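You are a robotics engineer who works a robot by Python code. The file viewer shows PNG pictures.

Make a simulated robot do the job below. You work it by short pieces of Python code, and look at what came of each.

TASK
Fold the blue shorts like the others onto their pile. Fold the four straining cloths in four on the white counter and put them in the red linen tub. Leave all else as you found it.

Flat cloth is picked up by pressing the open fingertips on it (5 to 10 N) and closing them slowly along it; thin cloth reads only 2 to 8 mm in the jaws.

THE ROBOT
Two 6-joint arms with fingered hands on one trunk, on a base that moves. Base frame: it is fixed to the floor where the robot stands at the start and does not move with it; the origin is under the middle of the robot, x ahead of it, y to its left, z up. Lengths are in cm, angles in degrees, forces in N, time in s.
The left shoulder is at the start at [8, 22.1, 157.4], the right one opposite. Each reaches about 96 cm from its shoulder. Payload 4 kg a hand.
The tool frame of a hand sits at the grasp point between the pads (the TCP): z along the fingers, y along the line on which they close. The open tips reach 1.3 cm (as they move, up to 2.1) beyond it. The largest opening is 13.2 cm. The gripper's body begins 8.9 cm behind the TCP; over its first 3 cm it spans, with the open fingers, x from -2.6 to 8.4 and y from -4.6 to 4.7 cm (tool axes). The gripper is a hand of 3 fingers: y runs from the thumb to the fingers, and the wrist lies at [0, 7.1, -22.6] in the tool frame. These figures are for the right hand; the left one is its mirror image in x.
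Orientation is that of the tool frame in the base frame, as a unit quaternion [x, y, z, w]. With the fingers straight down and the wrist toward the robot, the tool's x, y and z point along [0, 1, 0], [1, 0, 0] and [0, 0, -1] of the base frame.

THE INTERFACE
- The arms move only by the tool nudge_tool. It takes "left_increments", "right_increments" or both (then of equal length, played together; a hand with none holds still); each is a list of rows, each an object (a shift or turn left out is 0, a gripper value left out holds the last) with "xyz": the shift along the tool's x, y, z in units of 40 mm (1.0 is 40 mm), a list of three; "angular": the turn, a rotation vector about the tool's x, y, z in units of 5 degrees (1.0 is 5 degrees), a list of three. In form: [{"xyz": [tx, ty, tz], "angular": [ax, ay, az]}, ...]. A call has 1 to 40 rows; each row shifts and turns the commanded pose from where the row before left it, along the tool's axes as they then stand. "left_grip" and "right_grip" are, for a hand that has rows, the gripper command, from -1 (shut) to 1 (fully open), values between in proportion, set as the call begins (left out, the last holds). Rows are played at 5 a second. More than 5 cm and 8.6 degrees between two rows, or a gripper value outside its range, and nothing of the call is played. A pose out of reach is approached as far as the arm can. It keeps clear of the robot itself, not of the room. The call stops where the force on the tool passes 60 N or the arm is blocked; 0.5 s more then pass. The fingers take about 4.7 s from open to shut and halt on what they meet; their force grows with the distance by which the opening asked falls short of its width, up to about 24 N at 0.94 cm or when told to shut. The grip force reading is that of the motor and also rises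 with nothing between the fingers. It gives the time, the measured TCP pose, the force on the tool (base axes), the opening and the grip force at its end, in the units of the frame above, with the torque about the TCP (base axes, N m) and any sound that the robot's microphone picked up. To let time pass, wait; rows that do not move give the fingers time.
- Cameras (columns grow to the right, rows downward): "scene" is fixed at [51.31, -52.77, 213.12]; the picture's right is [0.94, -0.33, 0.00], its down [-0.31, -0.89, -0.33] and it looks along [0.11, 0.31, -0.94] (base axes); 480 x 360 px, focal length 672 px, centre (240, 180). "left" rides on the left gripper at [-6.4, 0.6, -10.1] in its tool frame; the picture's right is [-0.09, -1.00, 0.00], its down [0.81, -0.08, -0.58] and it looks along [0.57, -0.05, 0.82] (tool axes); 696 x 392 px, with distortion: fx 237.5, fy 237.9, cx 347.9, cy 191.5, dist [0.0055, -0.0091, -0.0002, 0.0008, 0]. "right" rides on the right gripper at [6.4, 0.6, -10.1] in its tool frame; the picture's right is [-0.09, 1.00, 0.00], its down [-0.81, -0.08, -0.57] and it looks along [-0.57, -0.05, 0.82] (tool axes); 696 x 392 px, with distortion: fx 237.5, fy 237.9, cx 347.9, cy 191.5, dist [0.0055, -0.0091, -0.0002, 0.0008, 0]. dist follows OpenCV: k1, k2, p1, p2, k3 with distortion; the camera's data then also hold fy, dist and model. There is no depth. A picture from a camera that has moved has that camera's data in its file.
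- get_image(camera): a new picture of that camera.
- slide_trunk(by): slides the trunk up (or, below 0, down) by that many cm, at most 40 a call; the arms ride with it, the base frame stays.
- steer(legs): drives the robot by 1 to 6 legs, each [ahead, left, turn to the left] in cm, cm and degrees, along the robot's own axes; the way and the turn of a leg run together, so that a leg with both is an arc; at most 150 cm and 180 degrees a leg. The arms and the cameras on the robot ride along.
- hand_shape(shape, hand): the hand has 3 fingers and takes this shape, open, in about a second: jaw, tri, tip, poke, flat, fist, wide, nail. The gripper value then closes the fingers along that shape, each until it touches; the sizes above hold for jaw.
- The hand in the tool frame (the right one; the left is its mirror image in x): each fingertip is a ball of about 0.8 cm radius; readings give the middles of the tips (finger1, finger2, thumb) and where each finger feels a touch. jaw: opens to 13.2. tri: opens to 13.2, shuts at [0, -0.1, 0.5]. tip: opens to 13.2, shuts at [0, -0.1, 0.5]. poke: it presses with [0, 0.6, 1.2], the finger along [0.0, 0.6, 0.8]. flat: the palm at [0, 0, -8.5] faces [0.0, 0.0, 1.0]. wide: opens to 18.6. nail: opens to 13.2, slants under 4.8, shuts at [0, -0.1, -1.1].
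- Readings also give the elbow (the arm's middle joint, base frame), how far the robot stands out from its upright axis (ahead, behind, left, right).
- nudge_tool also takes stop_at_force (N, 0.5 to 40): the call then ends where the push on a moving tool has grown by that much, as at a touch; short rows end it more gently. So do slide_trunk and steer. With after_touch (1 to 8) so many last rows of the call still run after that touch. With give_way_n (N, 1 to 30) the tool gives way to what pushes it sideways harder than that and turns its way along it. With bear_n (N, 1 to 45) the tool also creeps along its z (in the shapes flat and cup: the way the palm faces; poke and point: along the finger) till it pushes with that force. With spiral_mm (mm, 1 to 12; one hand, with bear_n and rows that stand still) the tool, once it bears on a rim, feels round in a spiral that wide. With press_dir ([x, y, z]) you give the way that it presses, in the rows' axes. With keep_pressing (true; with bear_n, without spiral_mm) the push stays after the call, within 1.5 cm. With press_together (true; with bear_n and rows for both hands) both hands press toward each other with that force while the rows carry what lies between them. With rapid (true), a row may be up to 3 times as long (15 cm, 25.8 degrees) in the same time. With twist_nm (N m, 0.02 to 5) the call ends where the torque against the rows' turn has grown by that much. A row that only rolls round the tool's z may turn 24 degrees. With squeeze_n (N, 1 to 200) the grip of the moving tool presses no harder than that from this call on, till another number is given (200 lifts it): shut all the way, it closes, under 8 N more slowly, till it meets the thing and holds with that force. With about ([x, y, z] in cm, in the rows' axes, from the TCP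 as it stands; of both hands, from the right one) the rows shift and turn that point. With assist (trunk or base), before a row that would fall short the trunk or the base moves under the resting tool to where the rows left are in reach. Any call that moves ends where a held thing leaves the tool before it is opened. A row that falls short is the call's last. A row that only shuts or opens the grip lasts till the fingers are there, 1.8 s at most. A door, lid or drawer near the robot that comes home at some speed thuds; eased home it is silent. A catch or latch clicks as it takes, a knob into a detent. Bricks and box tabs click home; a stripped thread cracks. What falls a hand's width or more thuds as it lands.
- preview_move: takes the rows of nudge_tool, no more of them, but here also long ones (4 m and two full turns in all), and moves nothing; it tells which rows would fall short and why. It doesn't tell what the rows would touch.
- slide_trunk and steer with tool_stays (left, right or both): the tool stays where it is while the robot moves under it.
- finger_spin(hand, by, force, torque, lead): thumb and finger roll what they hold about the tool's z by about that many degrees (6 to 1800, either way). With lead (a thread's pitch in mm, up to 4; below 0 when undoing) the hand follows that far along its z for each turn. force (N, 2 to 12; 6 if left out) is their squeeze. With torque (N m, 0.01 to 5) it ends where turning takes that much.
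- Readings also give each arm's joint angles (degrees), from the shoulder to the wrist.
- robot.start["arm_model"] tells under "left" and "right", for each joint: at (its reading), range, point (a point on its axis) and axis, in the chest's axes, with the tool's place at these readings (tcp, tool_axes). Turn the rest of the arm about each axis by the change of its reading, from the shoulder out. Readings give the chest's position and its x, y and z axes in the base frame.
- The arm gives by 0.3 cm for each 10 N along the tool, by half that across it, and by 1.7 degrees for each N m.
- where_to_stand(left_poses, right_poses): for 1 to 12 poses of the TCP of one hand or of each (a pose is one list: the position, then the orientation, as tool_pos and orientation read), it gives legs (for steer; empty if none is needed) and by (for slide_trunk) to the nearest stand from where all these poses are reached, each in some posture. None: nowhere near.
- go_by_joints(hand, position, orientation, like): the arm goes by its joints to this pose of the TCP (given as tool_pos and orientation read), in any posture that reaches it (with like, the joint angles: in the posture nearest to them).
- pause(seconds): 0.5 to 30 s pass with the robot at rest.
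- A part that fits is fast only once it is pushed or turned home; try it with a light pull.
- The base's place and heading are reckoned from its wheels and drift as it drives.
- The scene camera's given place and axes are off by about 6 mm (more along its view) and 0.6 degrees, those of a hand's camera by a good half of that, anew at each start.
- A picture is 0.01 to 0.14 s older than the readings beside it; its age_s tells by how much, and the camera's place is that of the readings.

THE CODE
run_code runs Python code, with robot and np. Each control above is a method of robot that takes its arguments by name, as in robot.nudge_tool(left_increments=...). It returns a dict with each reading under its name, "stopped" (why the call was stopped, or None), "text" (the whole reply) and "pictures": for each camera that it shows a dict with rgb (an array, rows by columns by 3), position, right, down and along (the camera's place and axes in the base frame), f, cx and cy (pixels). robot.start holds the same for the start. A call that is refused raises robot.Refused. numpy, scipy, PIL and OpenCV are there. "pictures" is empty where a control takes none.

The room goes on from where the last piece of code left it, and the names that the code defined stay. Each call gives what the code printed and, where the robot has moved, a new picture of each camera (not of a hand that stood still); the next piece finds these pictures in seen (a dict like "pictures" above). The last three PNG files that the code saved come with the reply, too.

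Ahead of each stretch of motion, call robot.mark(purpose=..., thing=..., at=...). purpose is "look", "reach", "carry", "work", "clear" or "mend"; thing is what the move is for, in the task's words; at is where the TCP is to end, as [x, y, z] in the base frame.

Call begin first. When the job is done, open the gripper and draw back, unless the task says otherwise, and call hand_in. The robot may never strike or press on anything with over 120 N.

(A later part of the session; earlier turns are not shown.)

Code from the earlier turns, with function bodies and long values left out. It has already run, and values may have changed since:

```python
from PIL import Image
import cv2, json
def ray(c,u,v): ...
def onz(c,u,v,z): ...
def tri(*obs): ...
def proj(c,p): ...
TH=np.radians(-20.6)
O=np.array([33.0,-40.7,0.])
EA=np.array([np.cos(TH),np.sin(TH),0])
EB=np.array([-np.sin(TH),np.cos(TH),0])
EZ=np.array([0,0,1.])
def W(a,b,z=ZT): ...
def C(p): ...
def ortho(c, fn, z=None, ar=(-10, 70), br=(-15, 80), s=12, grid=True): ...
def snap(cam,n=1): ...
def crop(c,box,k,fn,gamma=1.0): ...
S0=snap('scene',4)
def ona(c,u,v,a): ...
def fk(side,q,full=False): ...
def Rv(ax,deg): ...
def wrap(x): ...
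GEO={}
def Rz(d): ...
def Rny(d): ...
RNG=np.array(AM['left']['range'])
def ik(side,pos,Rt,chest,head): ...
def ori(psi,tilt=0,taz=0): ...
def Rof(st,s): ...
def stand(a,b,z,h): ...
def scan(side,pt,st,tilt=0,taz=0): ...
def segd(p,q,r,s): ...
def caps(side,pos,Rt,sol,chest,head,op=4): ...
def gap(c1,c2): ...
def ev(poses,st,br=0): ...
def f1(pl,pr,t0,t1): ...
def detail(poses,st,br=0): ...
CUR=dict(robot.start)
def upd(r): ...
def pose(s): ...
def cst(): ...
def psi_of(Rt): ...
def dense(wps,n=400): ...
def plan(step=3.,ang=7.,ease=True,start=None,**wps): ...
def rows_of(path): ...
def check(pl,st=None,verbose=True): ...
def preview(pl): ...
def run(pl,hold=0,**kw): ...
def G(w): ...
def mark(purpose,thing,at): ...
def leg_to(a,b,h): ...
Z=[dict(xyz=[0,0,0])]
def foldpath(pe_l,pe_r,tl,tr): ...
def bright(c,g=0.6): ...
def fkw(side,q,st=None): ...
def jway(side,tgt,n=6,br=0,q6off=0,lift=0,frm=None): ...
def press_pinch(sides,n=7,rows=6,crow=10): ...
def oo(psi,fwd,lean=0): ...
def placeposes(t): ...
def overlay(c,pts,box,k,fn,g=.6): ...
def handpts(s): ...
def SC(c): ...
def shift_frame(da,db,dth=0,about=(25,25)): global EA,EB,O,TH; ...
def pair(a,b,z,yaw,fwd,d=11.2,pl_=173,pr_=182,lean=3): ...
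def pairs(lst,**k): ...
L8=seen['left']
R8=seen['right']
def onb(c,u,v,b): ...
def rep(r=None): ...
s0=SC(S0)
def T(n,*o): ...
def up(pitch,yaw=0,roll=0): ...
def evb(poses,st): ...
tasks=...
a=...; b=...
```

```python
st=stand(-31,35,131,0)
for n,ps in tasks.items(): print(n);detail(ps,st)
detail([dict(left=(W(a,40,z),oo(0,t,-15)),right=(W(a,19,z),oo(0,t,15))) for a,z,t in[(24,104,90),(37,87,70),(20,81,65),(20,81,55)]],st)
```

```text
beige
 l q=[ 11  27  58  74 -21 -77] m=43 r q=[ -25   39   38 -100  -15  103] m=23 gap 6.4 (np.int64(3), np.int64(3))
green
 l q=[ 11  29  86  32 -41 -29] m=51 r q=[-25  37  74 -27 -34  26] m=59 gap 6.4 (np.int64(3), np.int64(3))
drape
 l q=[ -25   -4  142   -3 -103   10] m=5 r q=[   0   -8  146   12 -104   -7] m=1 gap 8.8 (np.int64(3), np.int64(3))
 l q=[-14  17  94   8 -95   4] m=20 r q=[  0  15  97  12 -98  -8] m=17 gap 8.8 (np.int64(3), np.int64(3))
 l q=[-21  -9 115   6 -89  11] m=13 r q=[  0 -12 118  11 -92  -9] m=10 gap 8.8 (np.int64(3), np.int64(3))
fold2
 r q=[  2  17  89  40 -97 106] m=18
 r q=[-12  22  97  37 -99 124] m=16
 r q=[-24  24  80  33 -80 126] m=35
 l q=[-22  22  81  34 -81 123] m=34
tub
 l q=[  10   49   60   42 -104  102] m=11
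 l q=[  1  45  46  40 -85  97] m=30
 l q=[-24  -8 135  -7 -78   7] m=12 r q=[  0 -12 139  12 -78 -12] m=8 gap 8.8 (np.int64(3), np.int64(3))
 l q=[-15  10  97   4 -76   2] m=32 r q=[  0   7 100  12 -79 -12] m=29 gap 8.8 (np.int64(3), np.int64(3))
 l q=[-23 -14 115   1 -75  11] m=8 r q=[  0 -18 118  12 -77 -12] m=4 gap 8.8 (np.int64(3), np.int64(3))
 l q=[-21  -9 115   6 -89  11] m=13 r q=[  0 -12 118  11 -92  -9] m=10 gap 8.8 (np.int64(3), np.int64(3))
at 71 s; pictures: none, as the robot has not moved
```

```python
ENV=dict(table=(-1,58,0,68.5,60,78.2),pile=(6,25,46,66.5,78,83.8),tubN=(31.2,31.8,46.8,65.8,78,83.7),tubF=(55,55.7,46.8,65.8,78,83.7),tubR=(31.2,55.7,46.8,47.4,78,83.7),tubL=(31.2,55.7,65.2,65.8,78,83.7),
  side=(-1,58,68.5,160,60,78.2),crate=(1,21,72,100,78,88.2),bottles=(22.5,27.5,69.5,100,78,88),stuff=(30,58,71,100,78,92),wall=(58,80,-100,200,0,250),
  rail1=(52.1,58,35,70,105.5,108.7),rail2=(52.1,58,35,70,123.5,128),beige=(51.6,56,40,65.5,96,108),green=(51.6,56,39,66,114,127),brown=(42,56,23,42,78,84),grey=(34,51,-3,20,78,85))
def caps(side,pos,Rt,sol,chest,head,op=None):
    q,mg,e,w=sol;sh=Rz(head)@GEO[side]['p'][1]+chest;sx=1 if side=='right' else -1
    op=OP.get(side,3) if op is None else op;k=4.0+0.25*op
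    T=lambda *v:pos+Rt@np.array(v,float)
    out=[(sh,e,6),(e,w,4.7),(w,T(0,0,-12.5),4.6),(T(0,0,-11),T(sx*7,.6,-10.8),1.9)]
    for x,sg in((1.2,1),(-1.2,1),(0,-1)):
        out+=[(T(x,sg*2.8,-10),T(x,sg*k,-4),1.3),(T(x,sg*k,-4),T(x,sg*(op/2+.85),.5),.85)]
    return out
OP={}
def envgap(cc,skip=()):
    best=(99,None,None);t=np.linspace(0,1,8)[:,None];M=np.c_[EA,EB,EZ]
    for i,(a,b,r) in enumerate(cc):
        Pp=(a+(b-a)*t-O)@M
        for n,bx in ENV.items():
            if n in skip: continue
            lo=np.array(bx[0::2]);hi=np.array(bx[1::2]);d=np.linalg.norm(np.maximum(np.maximum(lo-Pp,Pp-hi),0),axis=1).min()-r
            if d<best[0]:best=(round(float(d),1),n,i)
    return best
def check(pl,st=None,verbose=True,skip=(),other=None):
    st=st or cst();n=len(next(iter(pl.values())));qs={s:np.array(CUR[s+'_joint angles'],float) for s in('left','right')}
    mm={s:(999,0) for s in pl};jump={s:0 for s in pl};g=(99,0);bad=[];eg={s:(99,) for s in pl}
    for i in range(n):
        cc=[]
        for s in('left','right'):
            p,Rt=pl[s][i] if s in pl else (other or pose(s))
            so=ik(s,p,Rt,*st)
            if not so:
                if s in pl: bad.append((s[0],i))
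                continue
            x=min(so,key=lambda x:np.abs(x[0]-qs[s]).sum());c=caps(s,p,Rt,x,*st)
            if s in pl and i>0:
                jump[s]=max(jump[s],np.abs(x[0]-qs[s]).max())
                if x[1]<mm[s][0]:
                    mg=np.minimum(x[0]-RNG[:,0],RNG[:,1]-x[0]);mg[2]=999;mm[s]=(round(float(x[1]),1),i,'j%d'%mg.argmin())
                e=envgap(c,skip)
                if e[0]<eg[s][0]: eg[s]=e+(i,)
            qs[s]=x[0];cc.append(c)
        if len(cc)==2:
            gg=gap(*cc)
            if gg<g[0]:g=(round(float(gg),1),i)
    if verbose: print('rows',n-1,'margin',mm,'jump',{k:round(float(v)) for k,v in jump.items()},'gap',g,'unreach',bad,'\n   env',eg,'qend',{s:np.round(qs[s]).astype(int).tolist() for s in pl})
    return min(v[0] for v in mm.values()),g[0],bad
# viewing pose, given for the present stand so that the small drive and trunk slide bring it in front of the flap
VL=(W(36,58.5,106),up(15,-8));VR=(W(36,35.5,106),up(15,8))
lw=[(W(7,63,89),oo(168,25,-3)),(W(17,64,97),oo(140,45,0)),(W(27,63,102),Rv(np.cross(-EZ,EA),70)@ori(90)),(W(33,61,105),Rv(np.cross(-EZ,EA),90)@ori(45)),VL]
rw=[(W(6.5,50.5,89),oo(178,25,3)),(W(15,43,97),oo(140,45,0)),(W(25,36,102),Rv(np.cross(-EZ,EA),70)@ori(90)),(W(32,35,105),Rv(np.cross(-EZ,EA),90)@ori(45)),VR]
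pl=plan(step=3.2,ang=8,left=lw,right=rw);check(pl);preview(pl);
```

```text
rows 28 margin {'left': (-1.3, 1, 'j1'), 'right': (20.4, 15, 'j5')} jump {'left': 7, 'right': 8} gap (2.5, 0) unreach [] 
   env {'left': (1.0, 'pile', 9, 1), 'right': (1.3, 'pile', 9, 1)} qend {'left': [12, 7, 0, 97, 29, -44, -31], 'right': [-30, 13, 0, 88, -32, -43, 35]}
every row is in reach
left fingertips at the last pose, as now bent (base frame): [[87.3, 1.4, 108.1], [88.4, 3.5, 108.2], [88.8, 1.9, 103.9]]
right fingertips at the last pose, as now bent (base frame): [[79.9, -18.0, 108.2], [79.4, -20.4, 108.2], [80.6, -19.4, 104.0]]
at 71 s; pictures: scene
```

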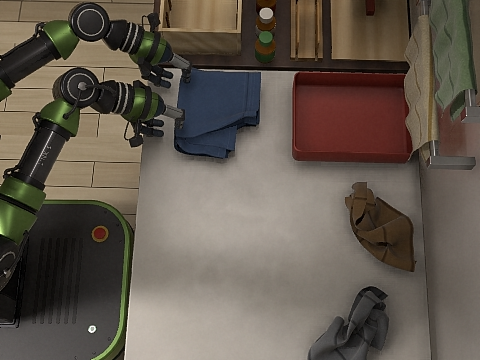

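```python
mark('reach','beige straining cloth',W(40,63,98))
r=run(pl,left_grip=G(2.4),right_grip=G(2.4))
LA=snap('left');RA=snap('right')
r=upd(robot.steer(legs=[leg_to(-31,35.5,0)]));rep(r)
r=upd(robot.slide_trunk(by=-8.4));rep(r)
Image.fromarray(np.vstack([LA['rgb'],RA['rgb']])).save('a.png')
```

```text
l C [ 36.04  58.5  105.9 ] psi 171 z [ 0.96 -0.14  0.26] F [-2.4  2.8 -1.7] w 2.38 gf 0.0 q [12.8, 5.9, 0.0, 98.0, 29.4, -44.6, -31.7]
r C [ 35.93  35.37 105.99] psi -172 z [0.96 0.13 0.26] F [-1.  -1.6 -1.1] w 2.38 gf 0.1 q [-30.8, 13.0, 0.0, 88.9, -33.0, -43.6, 36.0]
t 77.7 chest [-35.16  29.23 139.42] head 1.7
l C [ 41.04  62.27 105.96] psi 170 z [ 0.95 -0.16  0.26] F [-2.4  3.  -1.6] w 2.38 gf 0.0 q [12.8, 5.9, 0.0, 98.0, 29.4, -44.7, -31.7]
r C [ 40.26  39.16 106.04] psi -173 z [0.96 0.1  0.26] F [-0.4 -1.8 -1. ] w 2.38 gf 0.2 q [-30.8, 13.0, 0.0, 88.8, -33.0, -43.6, 36.0]
t 79.6 chest [-30.99  35.07 139.42] head 0.1
l C [41.08 62.33 97.56] psi 170 z [ 0.95 -0.16  0.26] F [-2.2  3.1 -1.7] w 2.38 gf 0.0 q [12.8, 5.9, 0.0, 98.2, 29.3, -44.8, -31.5]
r C [40.29 39.23 97.64] psi -173 z [0.96 0.1  0.26] F [-0.4 -1.4 -1.1] w 2.38 gf 0.0 q [-30.8, 12.9, 0.0, 89.0, -33.0, -43.7, 36.0]
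t 81.3 chest [-30.92  35.16 130.98] head 0.1
at 81 s; pictures: scene, right, left, a.png
```

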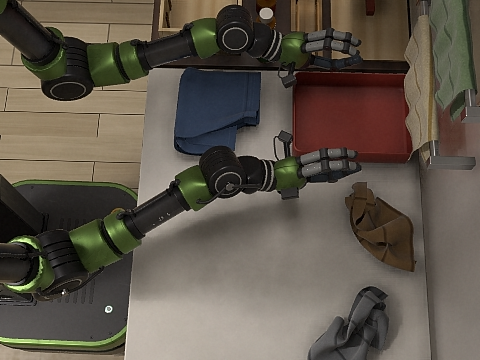

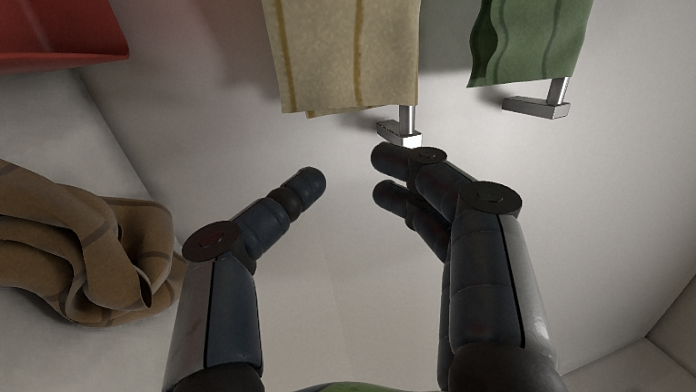

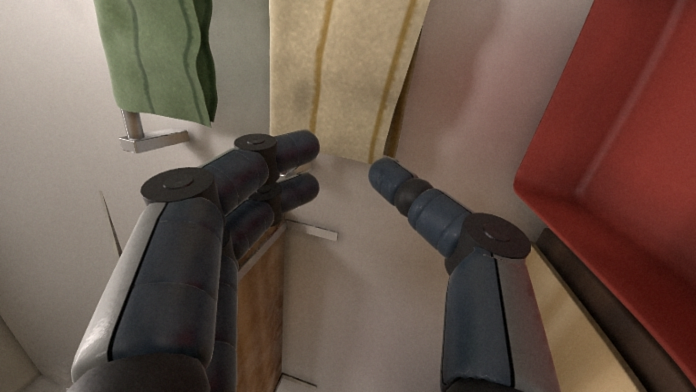

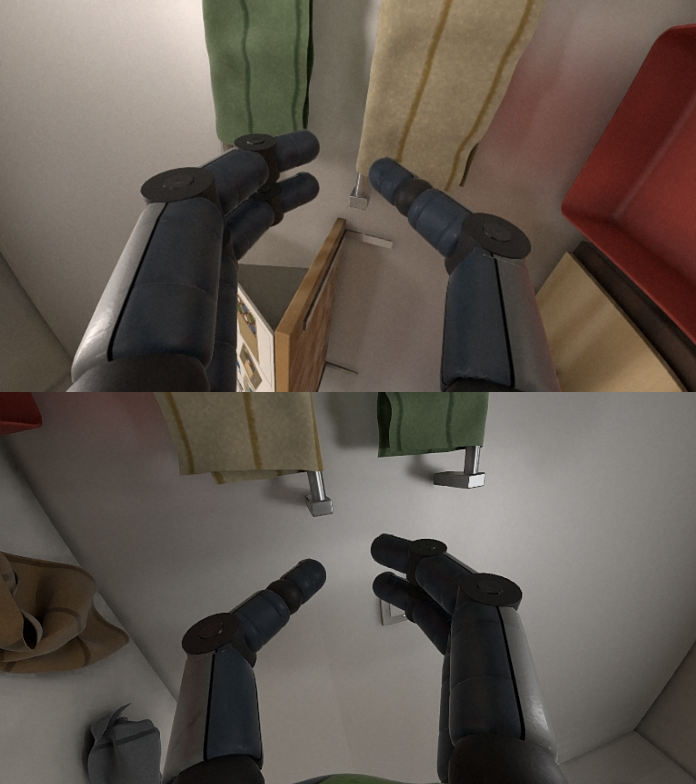

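```python
LB=seen['left'];RB=seen['right'];SB=seen['scene']
def zoomgrid(c,box,k,g=.7,step=10):
    im=bright(c,g)['rgb'][box[1]:box[3],box[0]:box[2]];im=cv2.resize(im,None,fx=k,fy=k,interpolation=cv2.INTER_CUBIC)
    for u in range((box[0]//step+1)*step,box[2],step):
        x=int((u-box[0]+.5)*k);cv2.line(im,(x,0),(x,6),(0,255,255),1)
        if (u//step)%2==0: cv2.putText(im,str(u),(x-12,18),0,.4,(0,255,255),1)
    for v in range((box[1]//step+1)*step,box[3],step):
        y=int((v-box[1]+.5)*k);cv2.line(im,(0,y),(6,y),(0,255,255),1)
        if (v//step)%2==0: cv2.putText(im,str(v),(8,y+4),0,.4,(0,255,255),1)
    return im
def show(fn,*ims,ax=1):
    n=max(i.shape[1-ax] for i in ims)
    ims=[np.pad(i,((0,n-i.shape[0]),(0,4),(0,0))) if ax==1 else np.pad(i,((0,4),(0,n-i.shape[1]),(0,0))) for i in ims]
    Image.fromarray(np.concatenate(ims,ax)).save(fn)
show('a.png',zoomgrid(LB,(340,60,440,180),6),zoomgrid(LA,(420,90,520,210),6))
show('b.png',zoomgrid(RB,(255,30,355,130),6),zoomgrid(RA,(150,10,250,110),6))
show('c.png',zoomgrid(LB,(170,40,240,140),5),zoomgrid(RB,(455,0,525,100),5,.5),zoomgrid(RA,(365,0,435,100),5,.5))
```

```text
at 81 s; pictures: a.png, b.png, c.png
```

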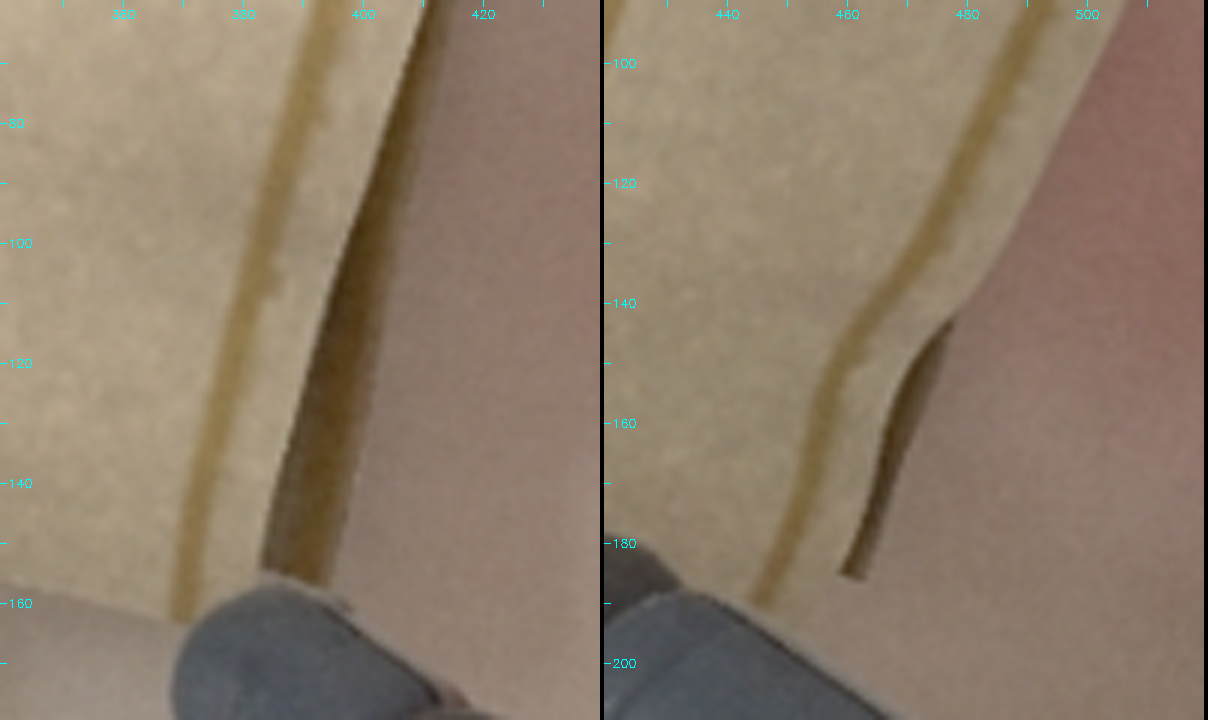

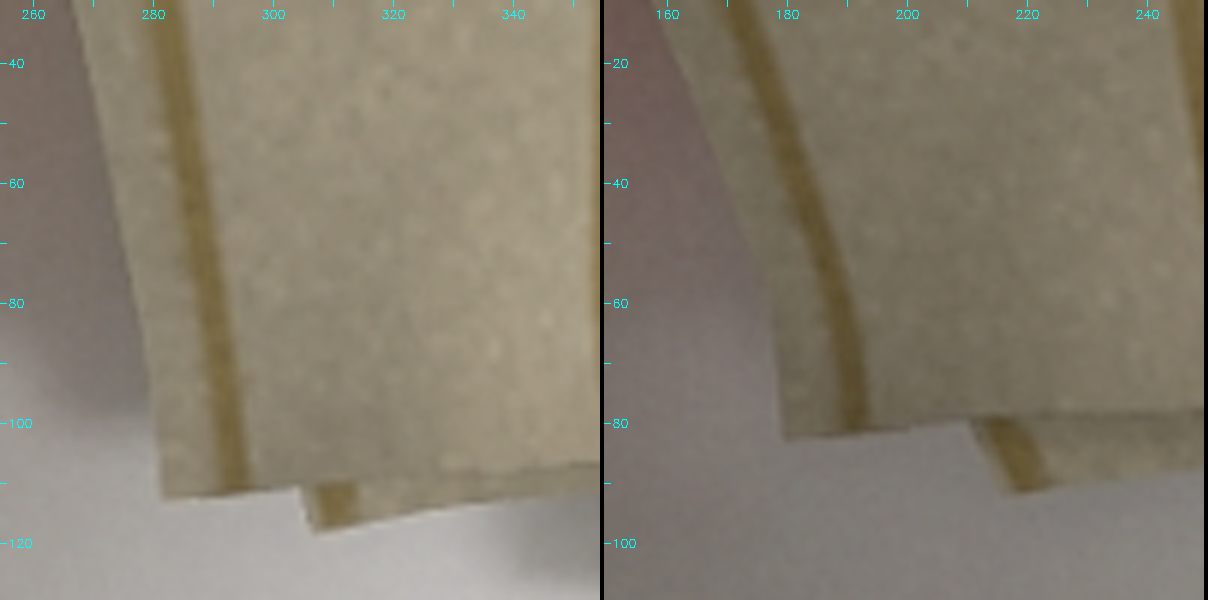

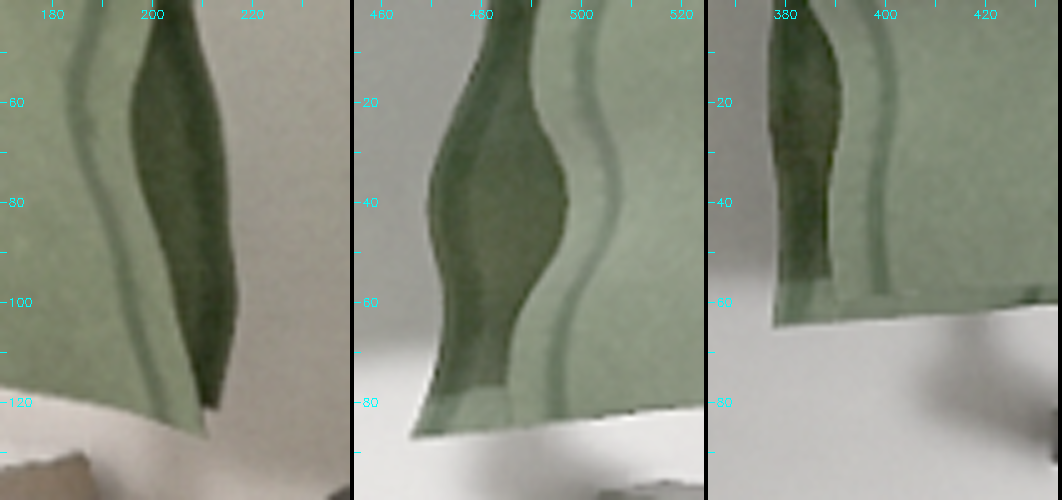

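```python
T('R front corner',(RB,281,112.5),(RA,179,82.5));T('R front stripe',(RB,293.5,111),(RA,191,81.3))
T('R back corner',(RB,306.5,118),(RA,216.5,91.5))
T('L front stripe',(LB,370,163),(LA,445.5,190.5));T('L front stripe',(LB,370,163),(R8,531/3,690/3),(L8,480+478/3,30+100/3))
T('L back corner',(LB,393.5,160),(LA,463,186));T('L back corner',(LA,463,186),(L8,480+408/3,30+103/3))
T('rail1 bracket R',(RB,421,135),(RA,332,500-392))
T('green R back',(RB,466,87),(RA,377.5,64.5));T('green R front stripe',(RB,495,81),(RA,399,58))
T('rail2 bracket R',(RB,571,103),(RA,484,473-392))
for a in(52,53,54,55): print(a,'green L front',C(ona(LB,211,127,a)),'back',C(ona(LB,213,121,a)),'beige L',C(ona(LB,381,165,a)),C(ona(LB,393.5,160,a)))
def orthoA(c,a,br,zr,s):
    bb=np.arange(br[1],br[0],-1/s);zz=np.arange(zr[1],zr[0],-1/s);B,Zz=np.meshgrid(bb,zz)
    uv=proj(c,O+a*EA+B.reshape(-1,1)*EB+Zz.reshape(-1,1)*EZ).astype(np.float32)
    im=cv2.remap(np.ascontiguousarray(bright(c,.7)['rgb']),uv[:,0].reshape(B.shape),uv[:,1].reshape(B.shape),cv2.INTER_CUBIC);ov=im.copy()
    for b in range(int(np.ceil(br[0]/5))*5,int(br[1]),5):
        x=int((br[1]-b)*s);cv2.line(ov,(x,0),(x,im.shape[0]),(0,255,255),1);cv2.putText(im,str(b),(x+2,14),0,.45,(255,255,0),1)
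    for z in range(int(np.ceil(zr[0]/5))*5,int(zr[1]),5):
        y=int((zr[1]-z)*s);cv2.line(ov,(0,y),(im.shape[1],y),(0,255,255),1);cv2.putText(im,str(z),(2,y-2),0,.45,(255,255,0),1)
    return cv2.addWeighted(ov,.25,im,.75,0)
show('a.png',orthoA(LB,52.4,(48,75),(90,132),20),orthoA(RB,52.4,(30,55),(90,132),20))
show('b.png',ortho(bright(SC(SB)),None,z=82.5,ar=(0,35),br=(40,72),s=18))
```

```text
R front corner [52.07 41.28 94.87] [0.01, 0.01]
R front stripe [51.91 41.25 95.93] [0.02, 0.02]
R back corner [54.54 40.03 97.11] [0.03, 0.03]
L front stripe [51.47 64.37 97.62] [0.16, 0.16]
L front stripe [52.04 65.07 97.47] [0.43, 0.39, 0.33]
L back corner [53.1  64.07 95.57] [0.21, 0.21]
L back corner [55.01 64.58 94.89] [0.07, 0.07]
rail1 bracket R [ 52.17  36.77 108.45] [0.07, 0.07]
green R back [ 53.99  40.36 114.71] [0.03, 0.03]
green R front stripe [ 51.96  40.74 116.43] [0.1, 0.1]
rail2 bracket R [ 51.36  37.07 126.87] [0.08, 0.08]
52 green L front [ 52.    64.4  115.14] back [ 52.    63.72 114.81] beige L [52.   64.68 96.66] [52.   63.96 95.62]
53 green L front [ 53.    64.71 116.04] back [ 53.    63.99 115.7 ] beige L [53.   65.   96.71] [53.   64.25 95.63]
54 green L front [ 54.    65.02 116.94] back [ 54.    64.27 116.58] beige L [54.   65.32 96.76] [54.   64.54 95.63]
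55 green L front [ 55.    65.33 117.84] back [ 55.    64.55 117.47] beige L [55.   65.64 96.81] [55.   64.83 95.63]
at 81 s; pictures: a.png, b.png
```

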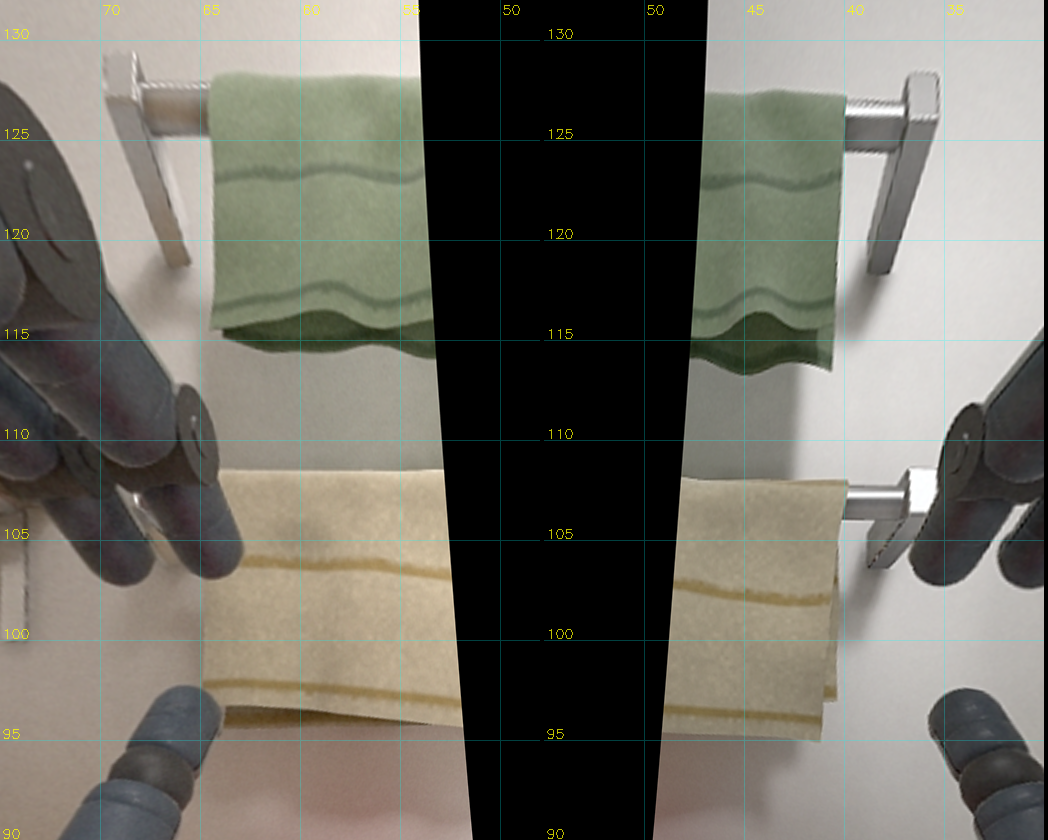

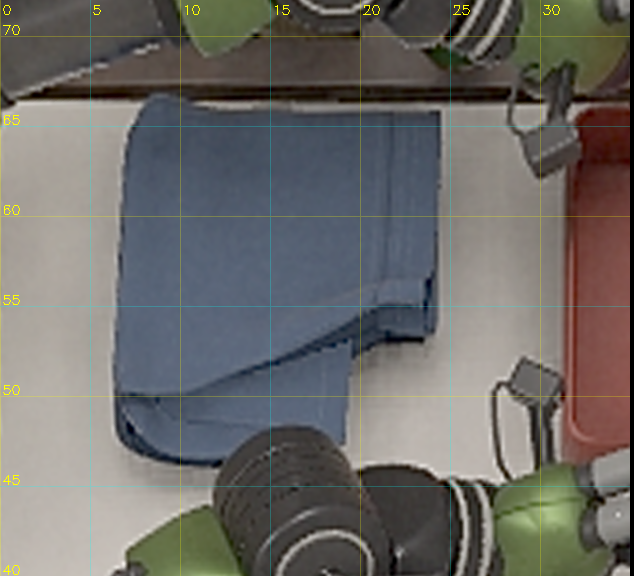

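```python
OP.update(left=2.4,right=2.4)
eL,eR=96.6,95.1
lw=[(W(47.5,62.8,eL+.4),up(25,-5)),(W(51.0,62.9,eL+.4),up(27,-4)),(W(51.8,62.9,eL+1.0),up(27,-4)),(W(51.8,62.9,eL+2.3),up(27,-4))]
rw=[(W(47.5,42.6,eR+.4),up(25,9)),(W(51.2,43.2,eR+.4),up(27,9)),(W(52.0,43.2,eR+1.0),up(27,9)),(W(52.0,43.2,eR+2.3),up(27,9))]
pl=plan(step=1.0,ang=3,left=lw,right=rw);check(pl,skip=('beige',));preview(pl);
```

```text
rows 16 margin {'left': (28.8, 1, 'j1'), 'right': (22.5, 14, 'j3')} jump {'left': 3, 'right': 10} gap (4.4, 16) unreach [] 
   env {'left': (2.1, 'stuff', 2, 6), 'right': (1.5, 'brown', 2, 13)} qend {'left': [8, 23, 0, 68, 39, -18, -40], 'right': [-27, 37, 0, 42, -80, -17, 84]}
every row is in reach
left fingertips at the last pose, as now bent (base frame): [[103.3, 0.2, 100.8], [104.3, 2.4, 100.8], [105.5, 0.6, 97.2]]
right fingertips at the last pose, as now bent (base frame): [[97.3, -16.2, 99.4], [96.8, -18.6, 99.4], [98.8, -17.7, 95.7]]
at 81 s; pictures: scene
```

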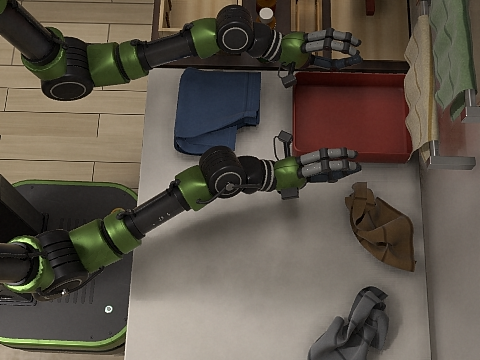

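```python
mark('reach','beige straining cloth',lw[-1][0])
r=run(pl,stop_at_force=8)
```

```text
l C [51.83 62.97 98.74] psi 176 z [ 0.89 -0.06  0.45] F [-2.5  3.5 -2.4] w 2.38 gf 0.1 q [8.3, 22.1, 0.0, 69.8, 38.7, -19.0, -40.0]
r C [52.06 43.21 97.36] psi -171 z [0.88 0.14 0.45] F [-0.3 -2.4 -1.9] w 2.38 gf 0.1 q [-27.2, 36.2, 0.0, 44.5, -76.6, -18.1, 80.0]
t 88.2 chest [-30.79  35.19 130.98] head 0.1
at 88 s; pictures: scene, right, left
```

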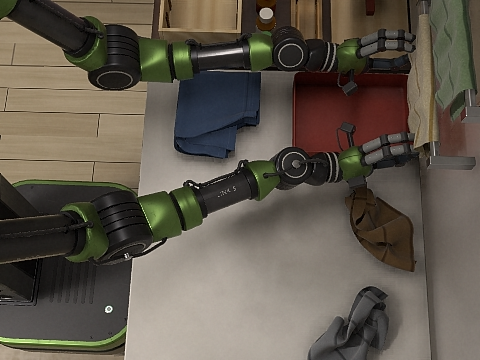

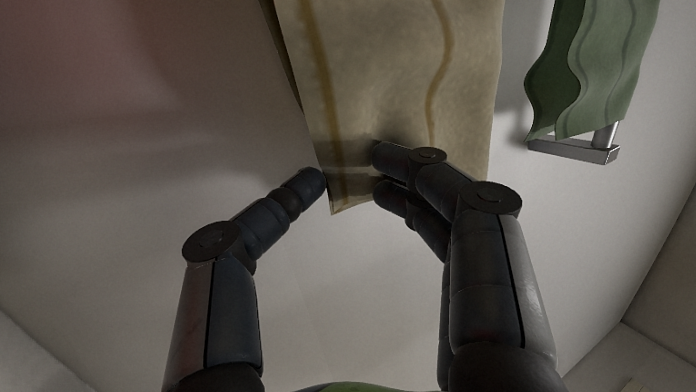

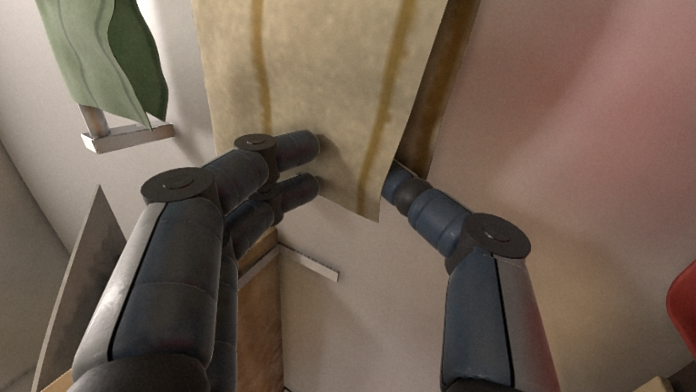

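```python
LC=seen['left'];RC=seen['right']
show('a.png',zoomgrid(RC,(280,110,420,240),6,.55),zoomgrid(LC,(340,130,450,240),6,.6))
T('R corner',(RC,331.5,215),(RB,281,112.5))
for a in(52,52.5,53,53.5,54,54.5):print(a,C(ona(RC,331.5,215,a)),C(ona(RC,326,180,a)))
print([C(p) for p in handpts('right')[:3]])
```

```text
R corner [51.53 41.73 95.42] [0.64, 0.64]
52 [52.   41.81 96.07] [52.   43.75 96.19]
52.5 [52.5  41.5  96.21] [52.5  43.53 96.34]
53 [53.   41.18 96.35] [53.   43.31 96.48]
53.5 [53.5  40.87 96.49] [53.5  43.09 96.62]
54 [54.   40.55 96.62] [54.   42.87 96.77]
54.5 [54.5  40.24 96.76] [54.5  42.66 96.91]
[array([51.42, 44.34, 99.32]), array([51.79, 41.88, 99.4 ]), array([53.33, 43.4 , 95.69])]
at 88 s; pictures: a.png
```

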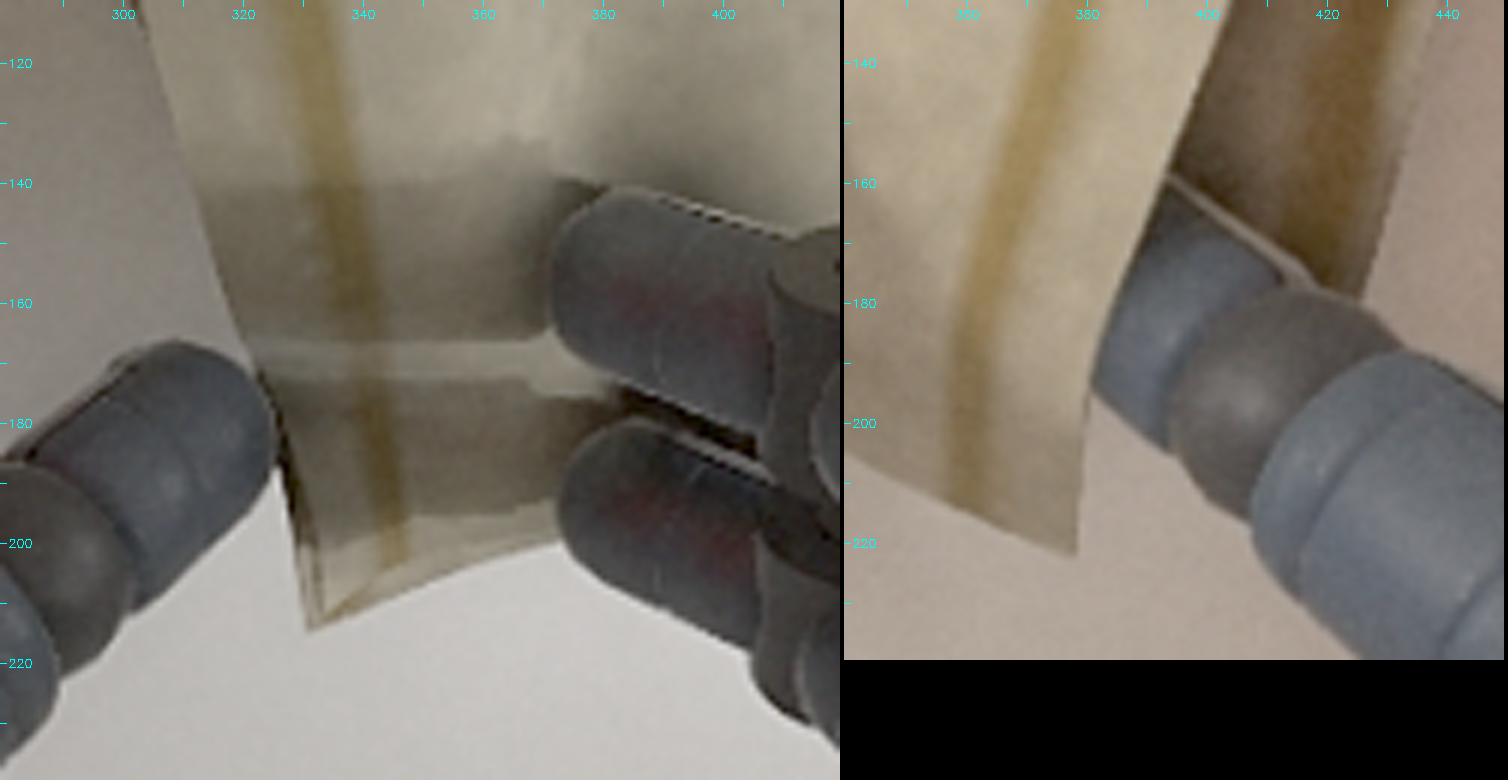

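```python
rw=[(W(51.3,43.1,95.3),up(32,9)),(W(51.8,43.0,94.7),up(37,9)),(W(52.5,43.0,95.2),up(38,9)),(W(52.4,43.0,97.1),up(38,9))]
pl=plan(step=.7,ang=2.5,right=rw);check(pl,skip=('beige','brown'))
mark('mend','beige straining cloth',rw[-1][0])
r=run(pl,stop_at_force=8)
```

```text
rows 11 margin {'right': (11.1, 4, 'j3')} jump {'right': 19} gap (4.4, 0) unreach [('r', 5), ('r', 6), ('r', 7), ('r', 8), ('r', 9), ('r', 10), ('r', 11)] 
   env {'right': (2.7, 'tubR', 2, 4)} qend {'right': [-27, 42, 0, 26, -126, -22, 131]}
!! right hand out of reach, approached as far as the arm can: row 6 (row 6: the arm is stretched; short by 0.5 cm and 2.0 degrees)
l C [51.83 62.98 98.72] psi 176 z [ 0.89 -0.06  0.45] F [-2.6  3.4 -2.1] w 2.38 gf 0.1 q [8.3, 22.1, 0.0, 69.6, 39.1, -18.8, -40.5]
r C [51.35 43.13 95.06] psi -171 z [0.82 0.13 0.55] F [ 0.1 -2.5 -0.8] w 2.38 gf 0.0 q [-27.2, 47.3, 0.0, 13.9, -139.8, -28.3, 145.4]
t 90.4 chest [-30.76  35.2  131.11] head 0.1
at 90 s; pictures: scene, right
```

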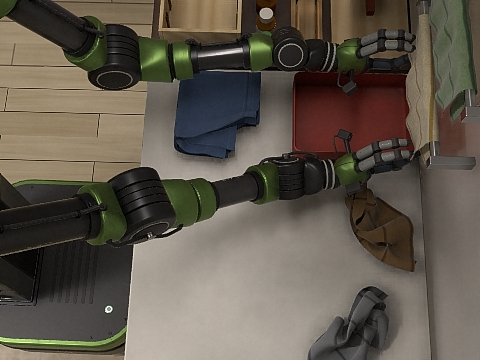

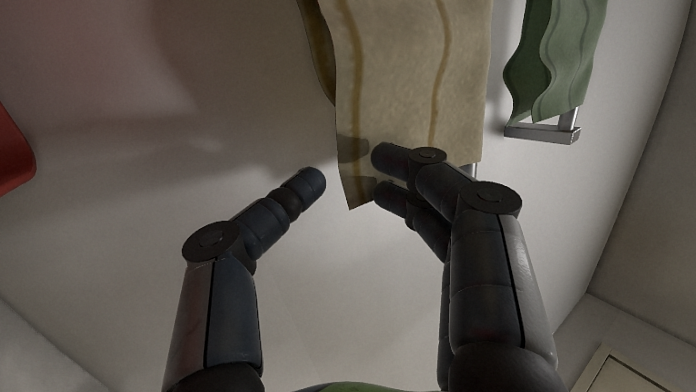

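```python
RD=seen['right']
T('R corner',(RD,349,209.5),(RB,281,112.5))
r=upd(robot.slide_trunk(by=-5,tool_stays='both'));rep(r)
# bottom edge of the front flap: match along the edge between two views
for uv in[(349,209.5),(345,195),(341,178),(337,160),(336,140),(336,110)]:
    print(uv,[C(ona(RD,*uv,a)).round(1).tolist() for a in(52,53)])
for uv in[(281,112.5),(280,95),(278,75),(274,55),(269,25)]: print('RB',uv,[C(ona(RB,*uv,a)).round(1).tolist() for a in(52,53)])
print([C(p) for p in handpts('right')[:3]])
```

```text
R corner [51.75 41.37 94.9 ] [0.03, 0.03]
l C [51.81 62.94 98.86] psi 176 z [ 0.89 -0.06  0.45] F [-2.4  3.4 -2.1] w 2.38 gf 0.0 q [8.3, 22.0, 0.0, 78.4, 27.4, -26.1, -27.8]
r C [51.27 43.03 95.19] psi -171 z [0.82 0.13 0.56] F [-0.9 -2.2 -1.2] w 2.38 gf 0.0 q [-27.1, 35.9, 0.0, 45.0, -99.3, -18.1, 101.7]
t 92.1 chest [-30.79  35.19 125.98] head 0.1
(349, 209.5) [[52.0, 41.2, 95.0], [53.0, 40.5, 95.5]]
(345, 195) [[52.0, 42.2, 95.0], [53.0, 41.6, 95.5]]
(341, 178) [[52.0, 43.2, 95.0], [53.0, 42.7, 95.5]]
(337, 160) [[52.0, 44.2, 95.0], [53.0, 43.8, 95.5]]
(336, 140) [[52.0, 45.2, 95.1], [53.0, 44.9, 95.6]]
(336, 110) [[52.0, 46.5, 95.5], [53.0, 46.4, 96.0]]
RB (281, 112.5) [[52.0, 41.3, 94.9], [53.0, 41.2, 94.8]]
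RB (280, 95) [[52.0, 42.7, 95.1], [53.0, 42.6, 95.1]]
RB (278, 75) [[52.0, 44.2, 95.4], [53.0, 44.2, 95.4]]
RB (274, 55) [[52.0, 45.6, 95.4], [53.0, 45.6, 95.4]]
RB (269, 25) [[52.0, 47.5, 95.6], [53.0, 47.7, 95.6]]
[array([50.39, 44.12, 97.08]), array([50.76, 41.67, 97.15]), array([52.74, 43.26, 93.7 ])]
at 92 s; pictures: scene
```

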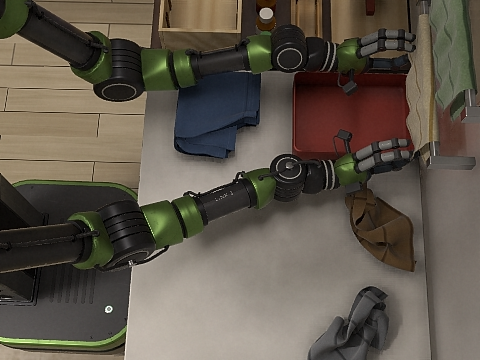

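```python
def go(pl,skip=(),mmin=0,gmin=1,**kw):
    m,g,bad=check(pl,skip=skip)
    if bad or m<mmin or g<gmin: print('NOT RUN');return None
    return run(pl,**kw)
rw=[(W(52.0,42.9,95.1),up(40,9)),(W(52.1,42.9,97.1),up(40,9))]
pl=plan(step=.7,ang=2.5,right=rw)
r=go(pl,skip=('beige','brown'),stop_at_force=8)
```

```text
rows 7 margin {'right': (9.1, 4, 'j3')} jump {'right': 14} gap (5.3, 7) unreach [] 
   env {'right': (1.8, 'tubR', 2, 3)} qend {'right': [-26, 42, 0, 33, -131, -23, 133]}
l C [51.83 62.94 98.78] psi 176 z [ 0.89 -0.06  0.45] F [-2.   3.7 -2.1] w 2.38 gf 0.1 q [8.3, 22.1, 0.0, 78.3, 27.5, -26.0, -27.9]
r C [52.1  42.94 97.02] psi -171 z [0.76 0.12 0.64] F [-0.6 -1.9 -1.7] w 2.38 gf 0.1 q [-26.5, 41.1, 0.0, 34.8, -128.0, -22.4, 130.5]
t 94.0 chest [-30.79  35.19 125.98] head 0.1
at 94 s; pictures: scene, right
```

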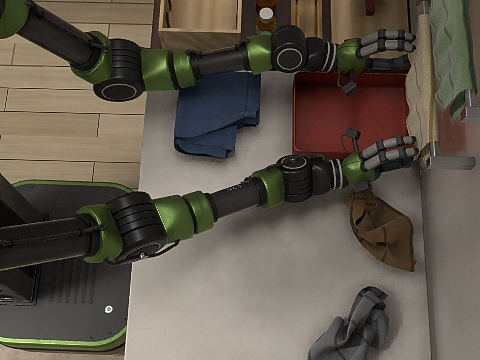

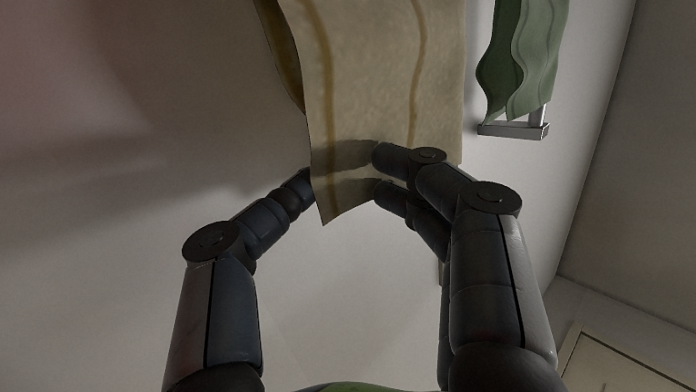

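```python
mark('work','beige straining cloth',pose('left')[0])
r=upd(robot.nudge_tool(left_increments=Z*2,right_increments=Z*2,left_grip=-1,right_grip=-1));rep(r)
print(r['left_fingertips'],r['right_fingertips'])
```

```text
l C [51.83 62.93 98.78] psi 176 z [ 0.89 -0.06  0.45] F [-2.3  3.2 -1.9] w 0.0 gf 24.8 q [8.3, 22.1, 0.0, 78.3, 27.5, -26.0, -27.9]
r C [52.1  42.93 97.05] psi -171 z [0.76 0.12 0.64] F [-0.6 -2.5 -1.4] w 0.0 gf 23.2 q [-26.5, 41.0, 0.0, 34.9, -127.9, -22.4, 130.4]
t 96.2 chest [-30.8   35.18 125.98] head 0.1
[[-1.2, 0.54, 0.64], [1.2, 0.52, 0.62], [0.0, -0.37, 0.48]] [[1.21, 0.59, 0.56], [-1.17, 0.43, 0.66], [0.07, -0.57, 0.47]]
at 96 s; pictures: scene, right, left
```

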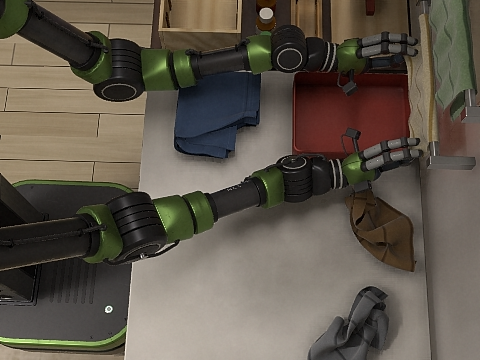

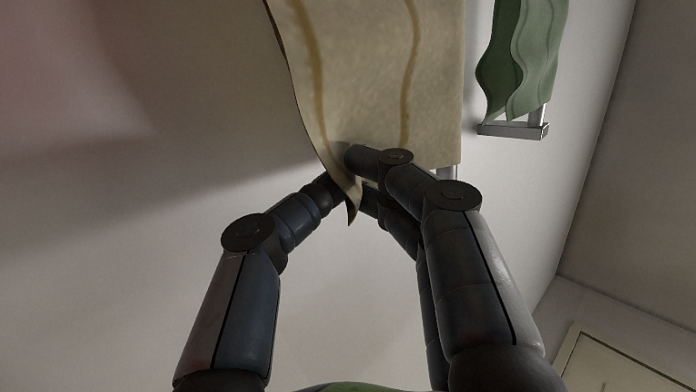

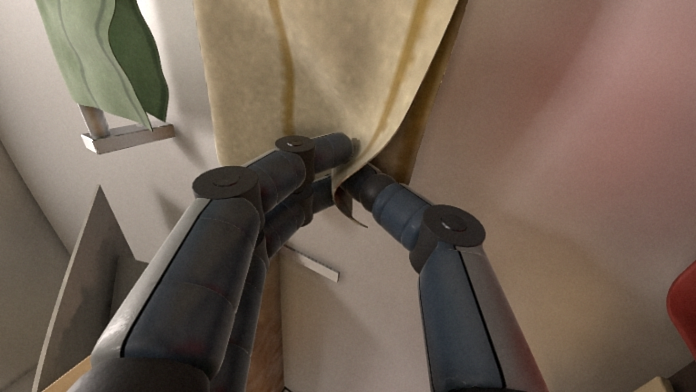

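```python
OP.update(left=0,right=0)
def hh(a,b,z,tilt,d=20.4,yaw=6):
    """both hands, thumbs below, leaning forward by tilt (90 = level), toed in by yaw"""
    return (W(a,b+d/2,z),Rv(np.cross(-EZ,EA),tilt)@Rv(np.cross(-EZ,EB),-yaw)@ori(0)),(W(a,b-d/2,z),Rv(np.cross(-EZ,EA),tilt)@Rv(np.cross(-EZ,EB),yaw)@ori(0))
def hhs(lst,**k):
    x=[hh(*w,**k) for w in lst];return dict(left=[p[0] for p in x],right=[p[1] for p in x])
mark('carry','beige straining cloth',W(18,40,103))
pl=plan(step=2,ang=4,**hhs([(47,52.9,98.6,112),(41,52.8,100.5,100)],d=20.2))
r=go(pl,skip=('beige','brown'))
if r and not r['stopped']:
    r=upd(robot.slide_trunk(by=8));rep(r)
    pl=plan(step=2.5,ang=4,**hhs([(33,52,109,95),(28,48,109,90),(23,38,107,88),(20,30,104,85)]));check(pl);preview(pl)
```

```text
rows 10 margin {'left': (31.9, 10, 'j1'), 'right': (23.9, 1, 'j3')} jump {'left': 7, 'right': 25} gap (4.7, 5) unreach [] 
   env {'left': (2.4, 'stuff', 2, 1), 'right': (3.2, 'tubR', 2, 1)} qend {'left': [11, 10, 0, 110, 16, -62, -17], 'right': [-33, 20, 0, 95, -27, -62, 28]}
l C [ 41.02  62.93 100.51] psi 178 z [ 0.98 -0.1   0.17] F [-2.3  3.  -1.5] w 0.0 gf 24.7 q [11.4, 9.5, 0.0, 111.0, 16.2, -62.5, -17.0]
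r C [ 40.97  42.6  100.55] psi 179 z [0.98 0.11 0.17] F [-0.1 -1.6 -2. ] w 0.0 gf 23.5 q [-33.9, 20.2, 0.0, 96.1, -27.5, -62.6, 27.2]
t 99.1 chest [-30.84  35.18 125.97] head 0.1
l C [ 41.05  62.89 108.46] psi 178 z [ 0.98 -0.1   0.17] F [-2.1  3.1 -1.6] w 0.0 gf 23.7 q [11.3, 9.5, 0.0, 110.9, 16.2, -62.3, -17.1]
r C [ 40.9   42.62 108.5 ] psi 179 z [0.98 0.11 0.17] F [ 0.1 -1.5 -1.9] w 0.0 gf 23.9 q [-33.9, 20.1, 0.0, 96.1, -27.6, -62.6, 27.4]
t 100.9 chest [-30.85  35.19 133.98] head 0.1
rows 16 margin {'left': (6.7, 11, 'j3'), 'right': (2.7, 16, 'j1')} jump {'left': 5, 'right': 5} gap (4.8, 0) unreach [] 
   env {'left': (10.3, 'beige', 9, 1), 'right': (10.4, 'beige', 9, 1)} qend {'left': [-35, -12, 0, 137, -20, -84, 24], 'right': [-11, -19, 0, 142, -3, -78, 4]}
every row is in reach
left fingertips at the last pose, as now bent (base frame): [[66.4, -10.4, 104.5], [67.5, -8.2, 104.5], [66.8, -9.2, 103.7]]
right fingertips at the last pose, as now bent (base frame): [[60.5, -27.4, 104.5], [59.8, -29.7, 104.5], [59.9, -28.4, 103.8]]
at 101 s; pictures: scene, right, left
```

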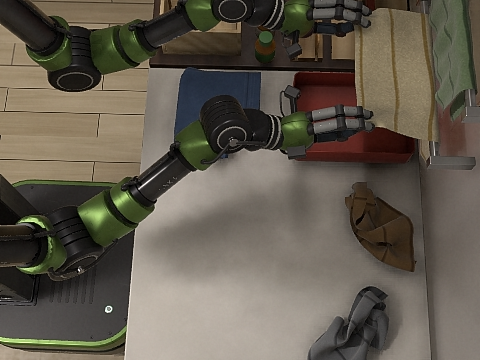

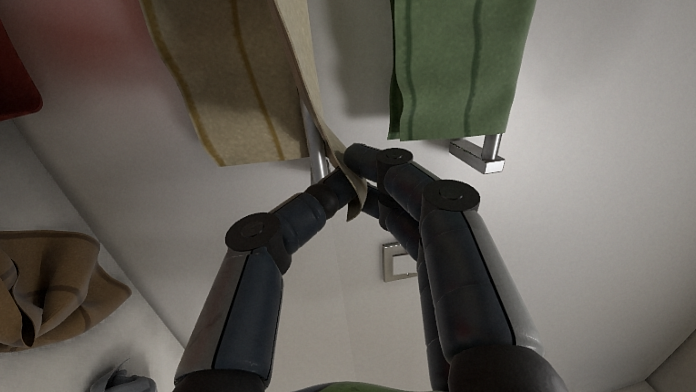

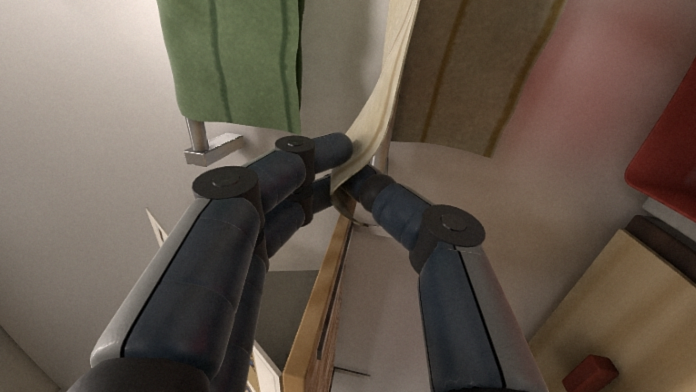

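```python
LE=seen['left'];RE=seen['right']
pl=plan(step=2.3,ang=4,**hhs([(34,52.7,109,95),(28,51,109,90),(24,42,107.5,85),(20.5,30,104,80)]))
r=go(pl,skip=('beige',))
```

```text
rows 18 margin {'left': (5.7, 13, 'j3'), 'right': (4.2, 18, 'j3')} jump {'left': 5, 'right': 4} gap (4.8, 0) unreach [] 
   env {'left': (10.7, 'rail1', 9, 1), 'right': (10.8, 'rail1', 9, 1)} qend {'left': [-33, -8, 0, 137, -16, -92, 21], 'right': [-10, -15, 0, 143, -2, -88, 4]}
l C [ 20.38  40.17 104.1 ] psi -2 z [ 0.98 -0.1  -0.18] F [-1.8  2.8 -1.3] w 0.0 gf 23.9 q [-32.8, -8.8, 0.0, 138.1, -16.4, -92.2, 21.1]
r C [ 20.61  19.85 103.9 ] psi 1 z [ 0.98  0.11 -0.17] F [-0.6 -0.7 -1.7] w 0.0 gf 24.3 q [-11.5, -15.0, 0.0, 142.8, -2.8, -87.6, 4.8]
t 106.7 chest [-31.06  35.04 133.98] head 0.1
at 107 s; pictures: scene, right, left
```

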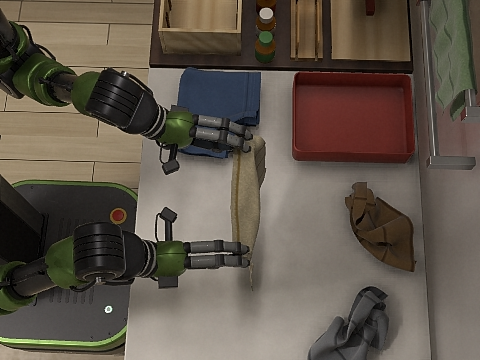

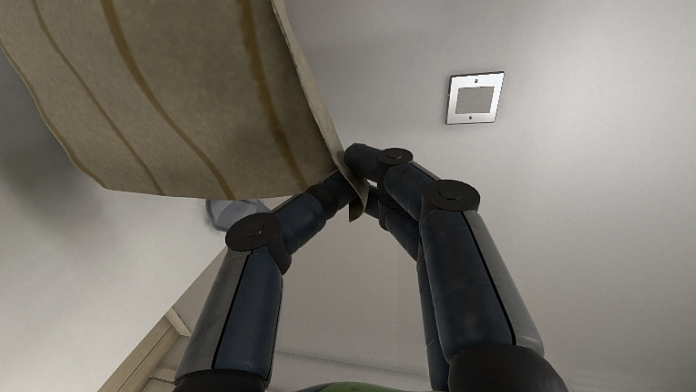

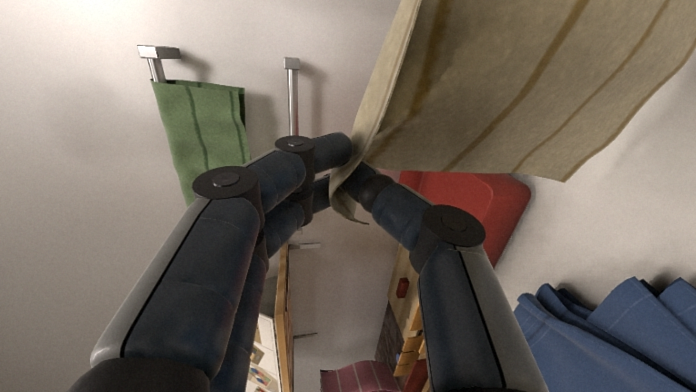

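```python
LF=seen['left'];RF=seen['right'];SF=SC(seen['scene'])
T('bottom L',(LF,565,181),(SF,265,137));T('bottom R',(RF,106,189),(SF,252,288))
mark('work','beige straining cloth',W(37,40,86.5))
pl=plan(step=1.6,ang=4,**hhs([(21.3,30,101.3,78),(26,30,97.2,74),(32,30,91.6,68),(37,30,86.7,62)]))
r=go(pl,skip=('beige',))
```

```text
bottom L [24.97 45.58 85.21] [3.45, 3.45]
bottom R [23.13 18.17 83.48] [0.19, 0.19]
rows 17 margin {'left': (10.8, 1, 'j3'), 'right': (5.6, 1, 'j3')} jump {'left': 4, 'right': 4} gap (4.9, 1) unreach [] 
   env {'left': (4.3, 'brown', 5, 17), 'right': (-0.5, 'grey', 9, 17)} qend {'left': [-19, 13, 0, 91, -2, -83, 14], 'right': [-5, 10, 0, 96, 3, -84, 1]}
l C [36.98 40.31 86.65] psi 0 z [ 0.88 -0.1  -0.47] F [-1.5  1.8 -0.5] w 0.0 gf 24.8 q [-18.2, 12.4, 0.0, 92.9, -2.4, -83.2, 13.5]
r C [36.96 19.82 86.72] psi -0 z [ 0.88  0.1  -0.47] F [ 0.3 -0.5 -1.5] w 0.0 gf 24.0 q [-6.1, 9.4, 0.0, 97.0, 2.3, -84.3, 1.5]
t 111.9 chest [-30.89  35.03 133.98] head 0.1
at 112 s; pictures: scene, right, left
```

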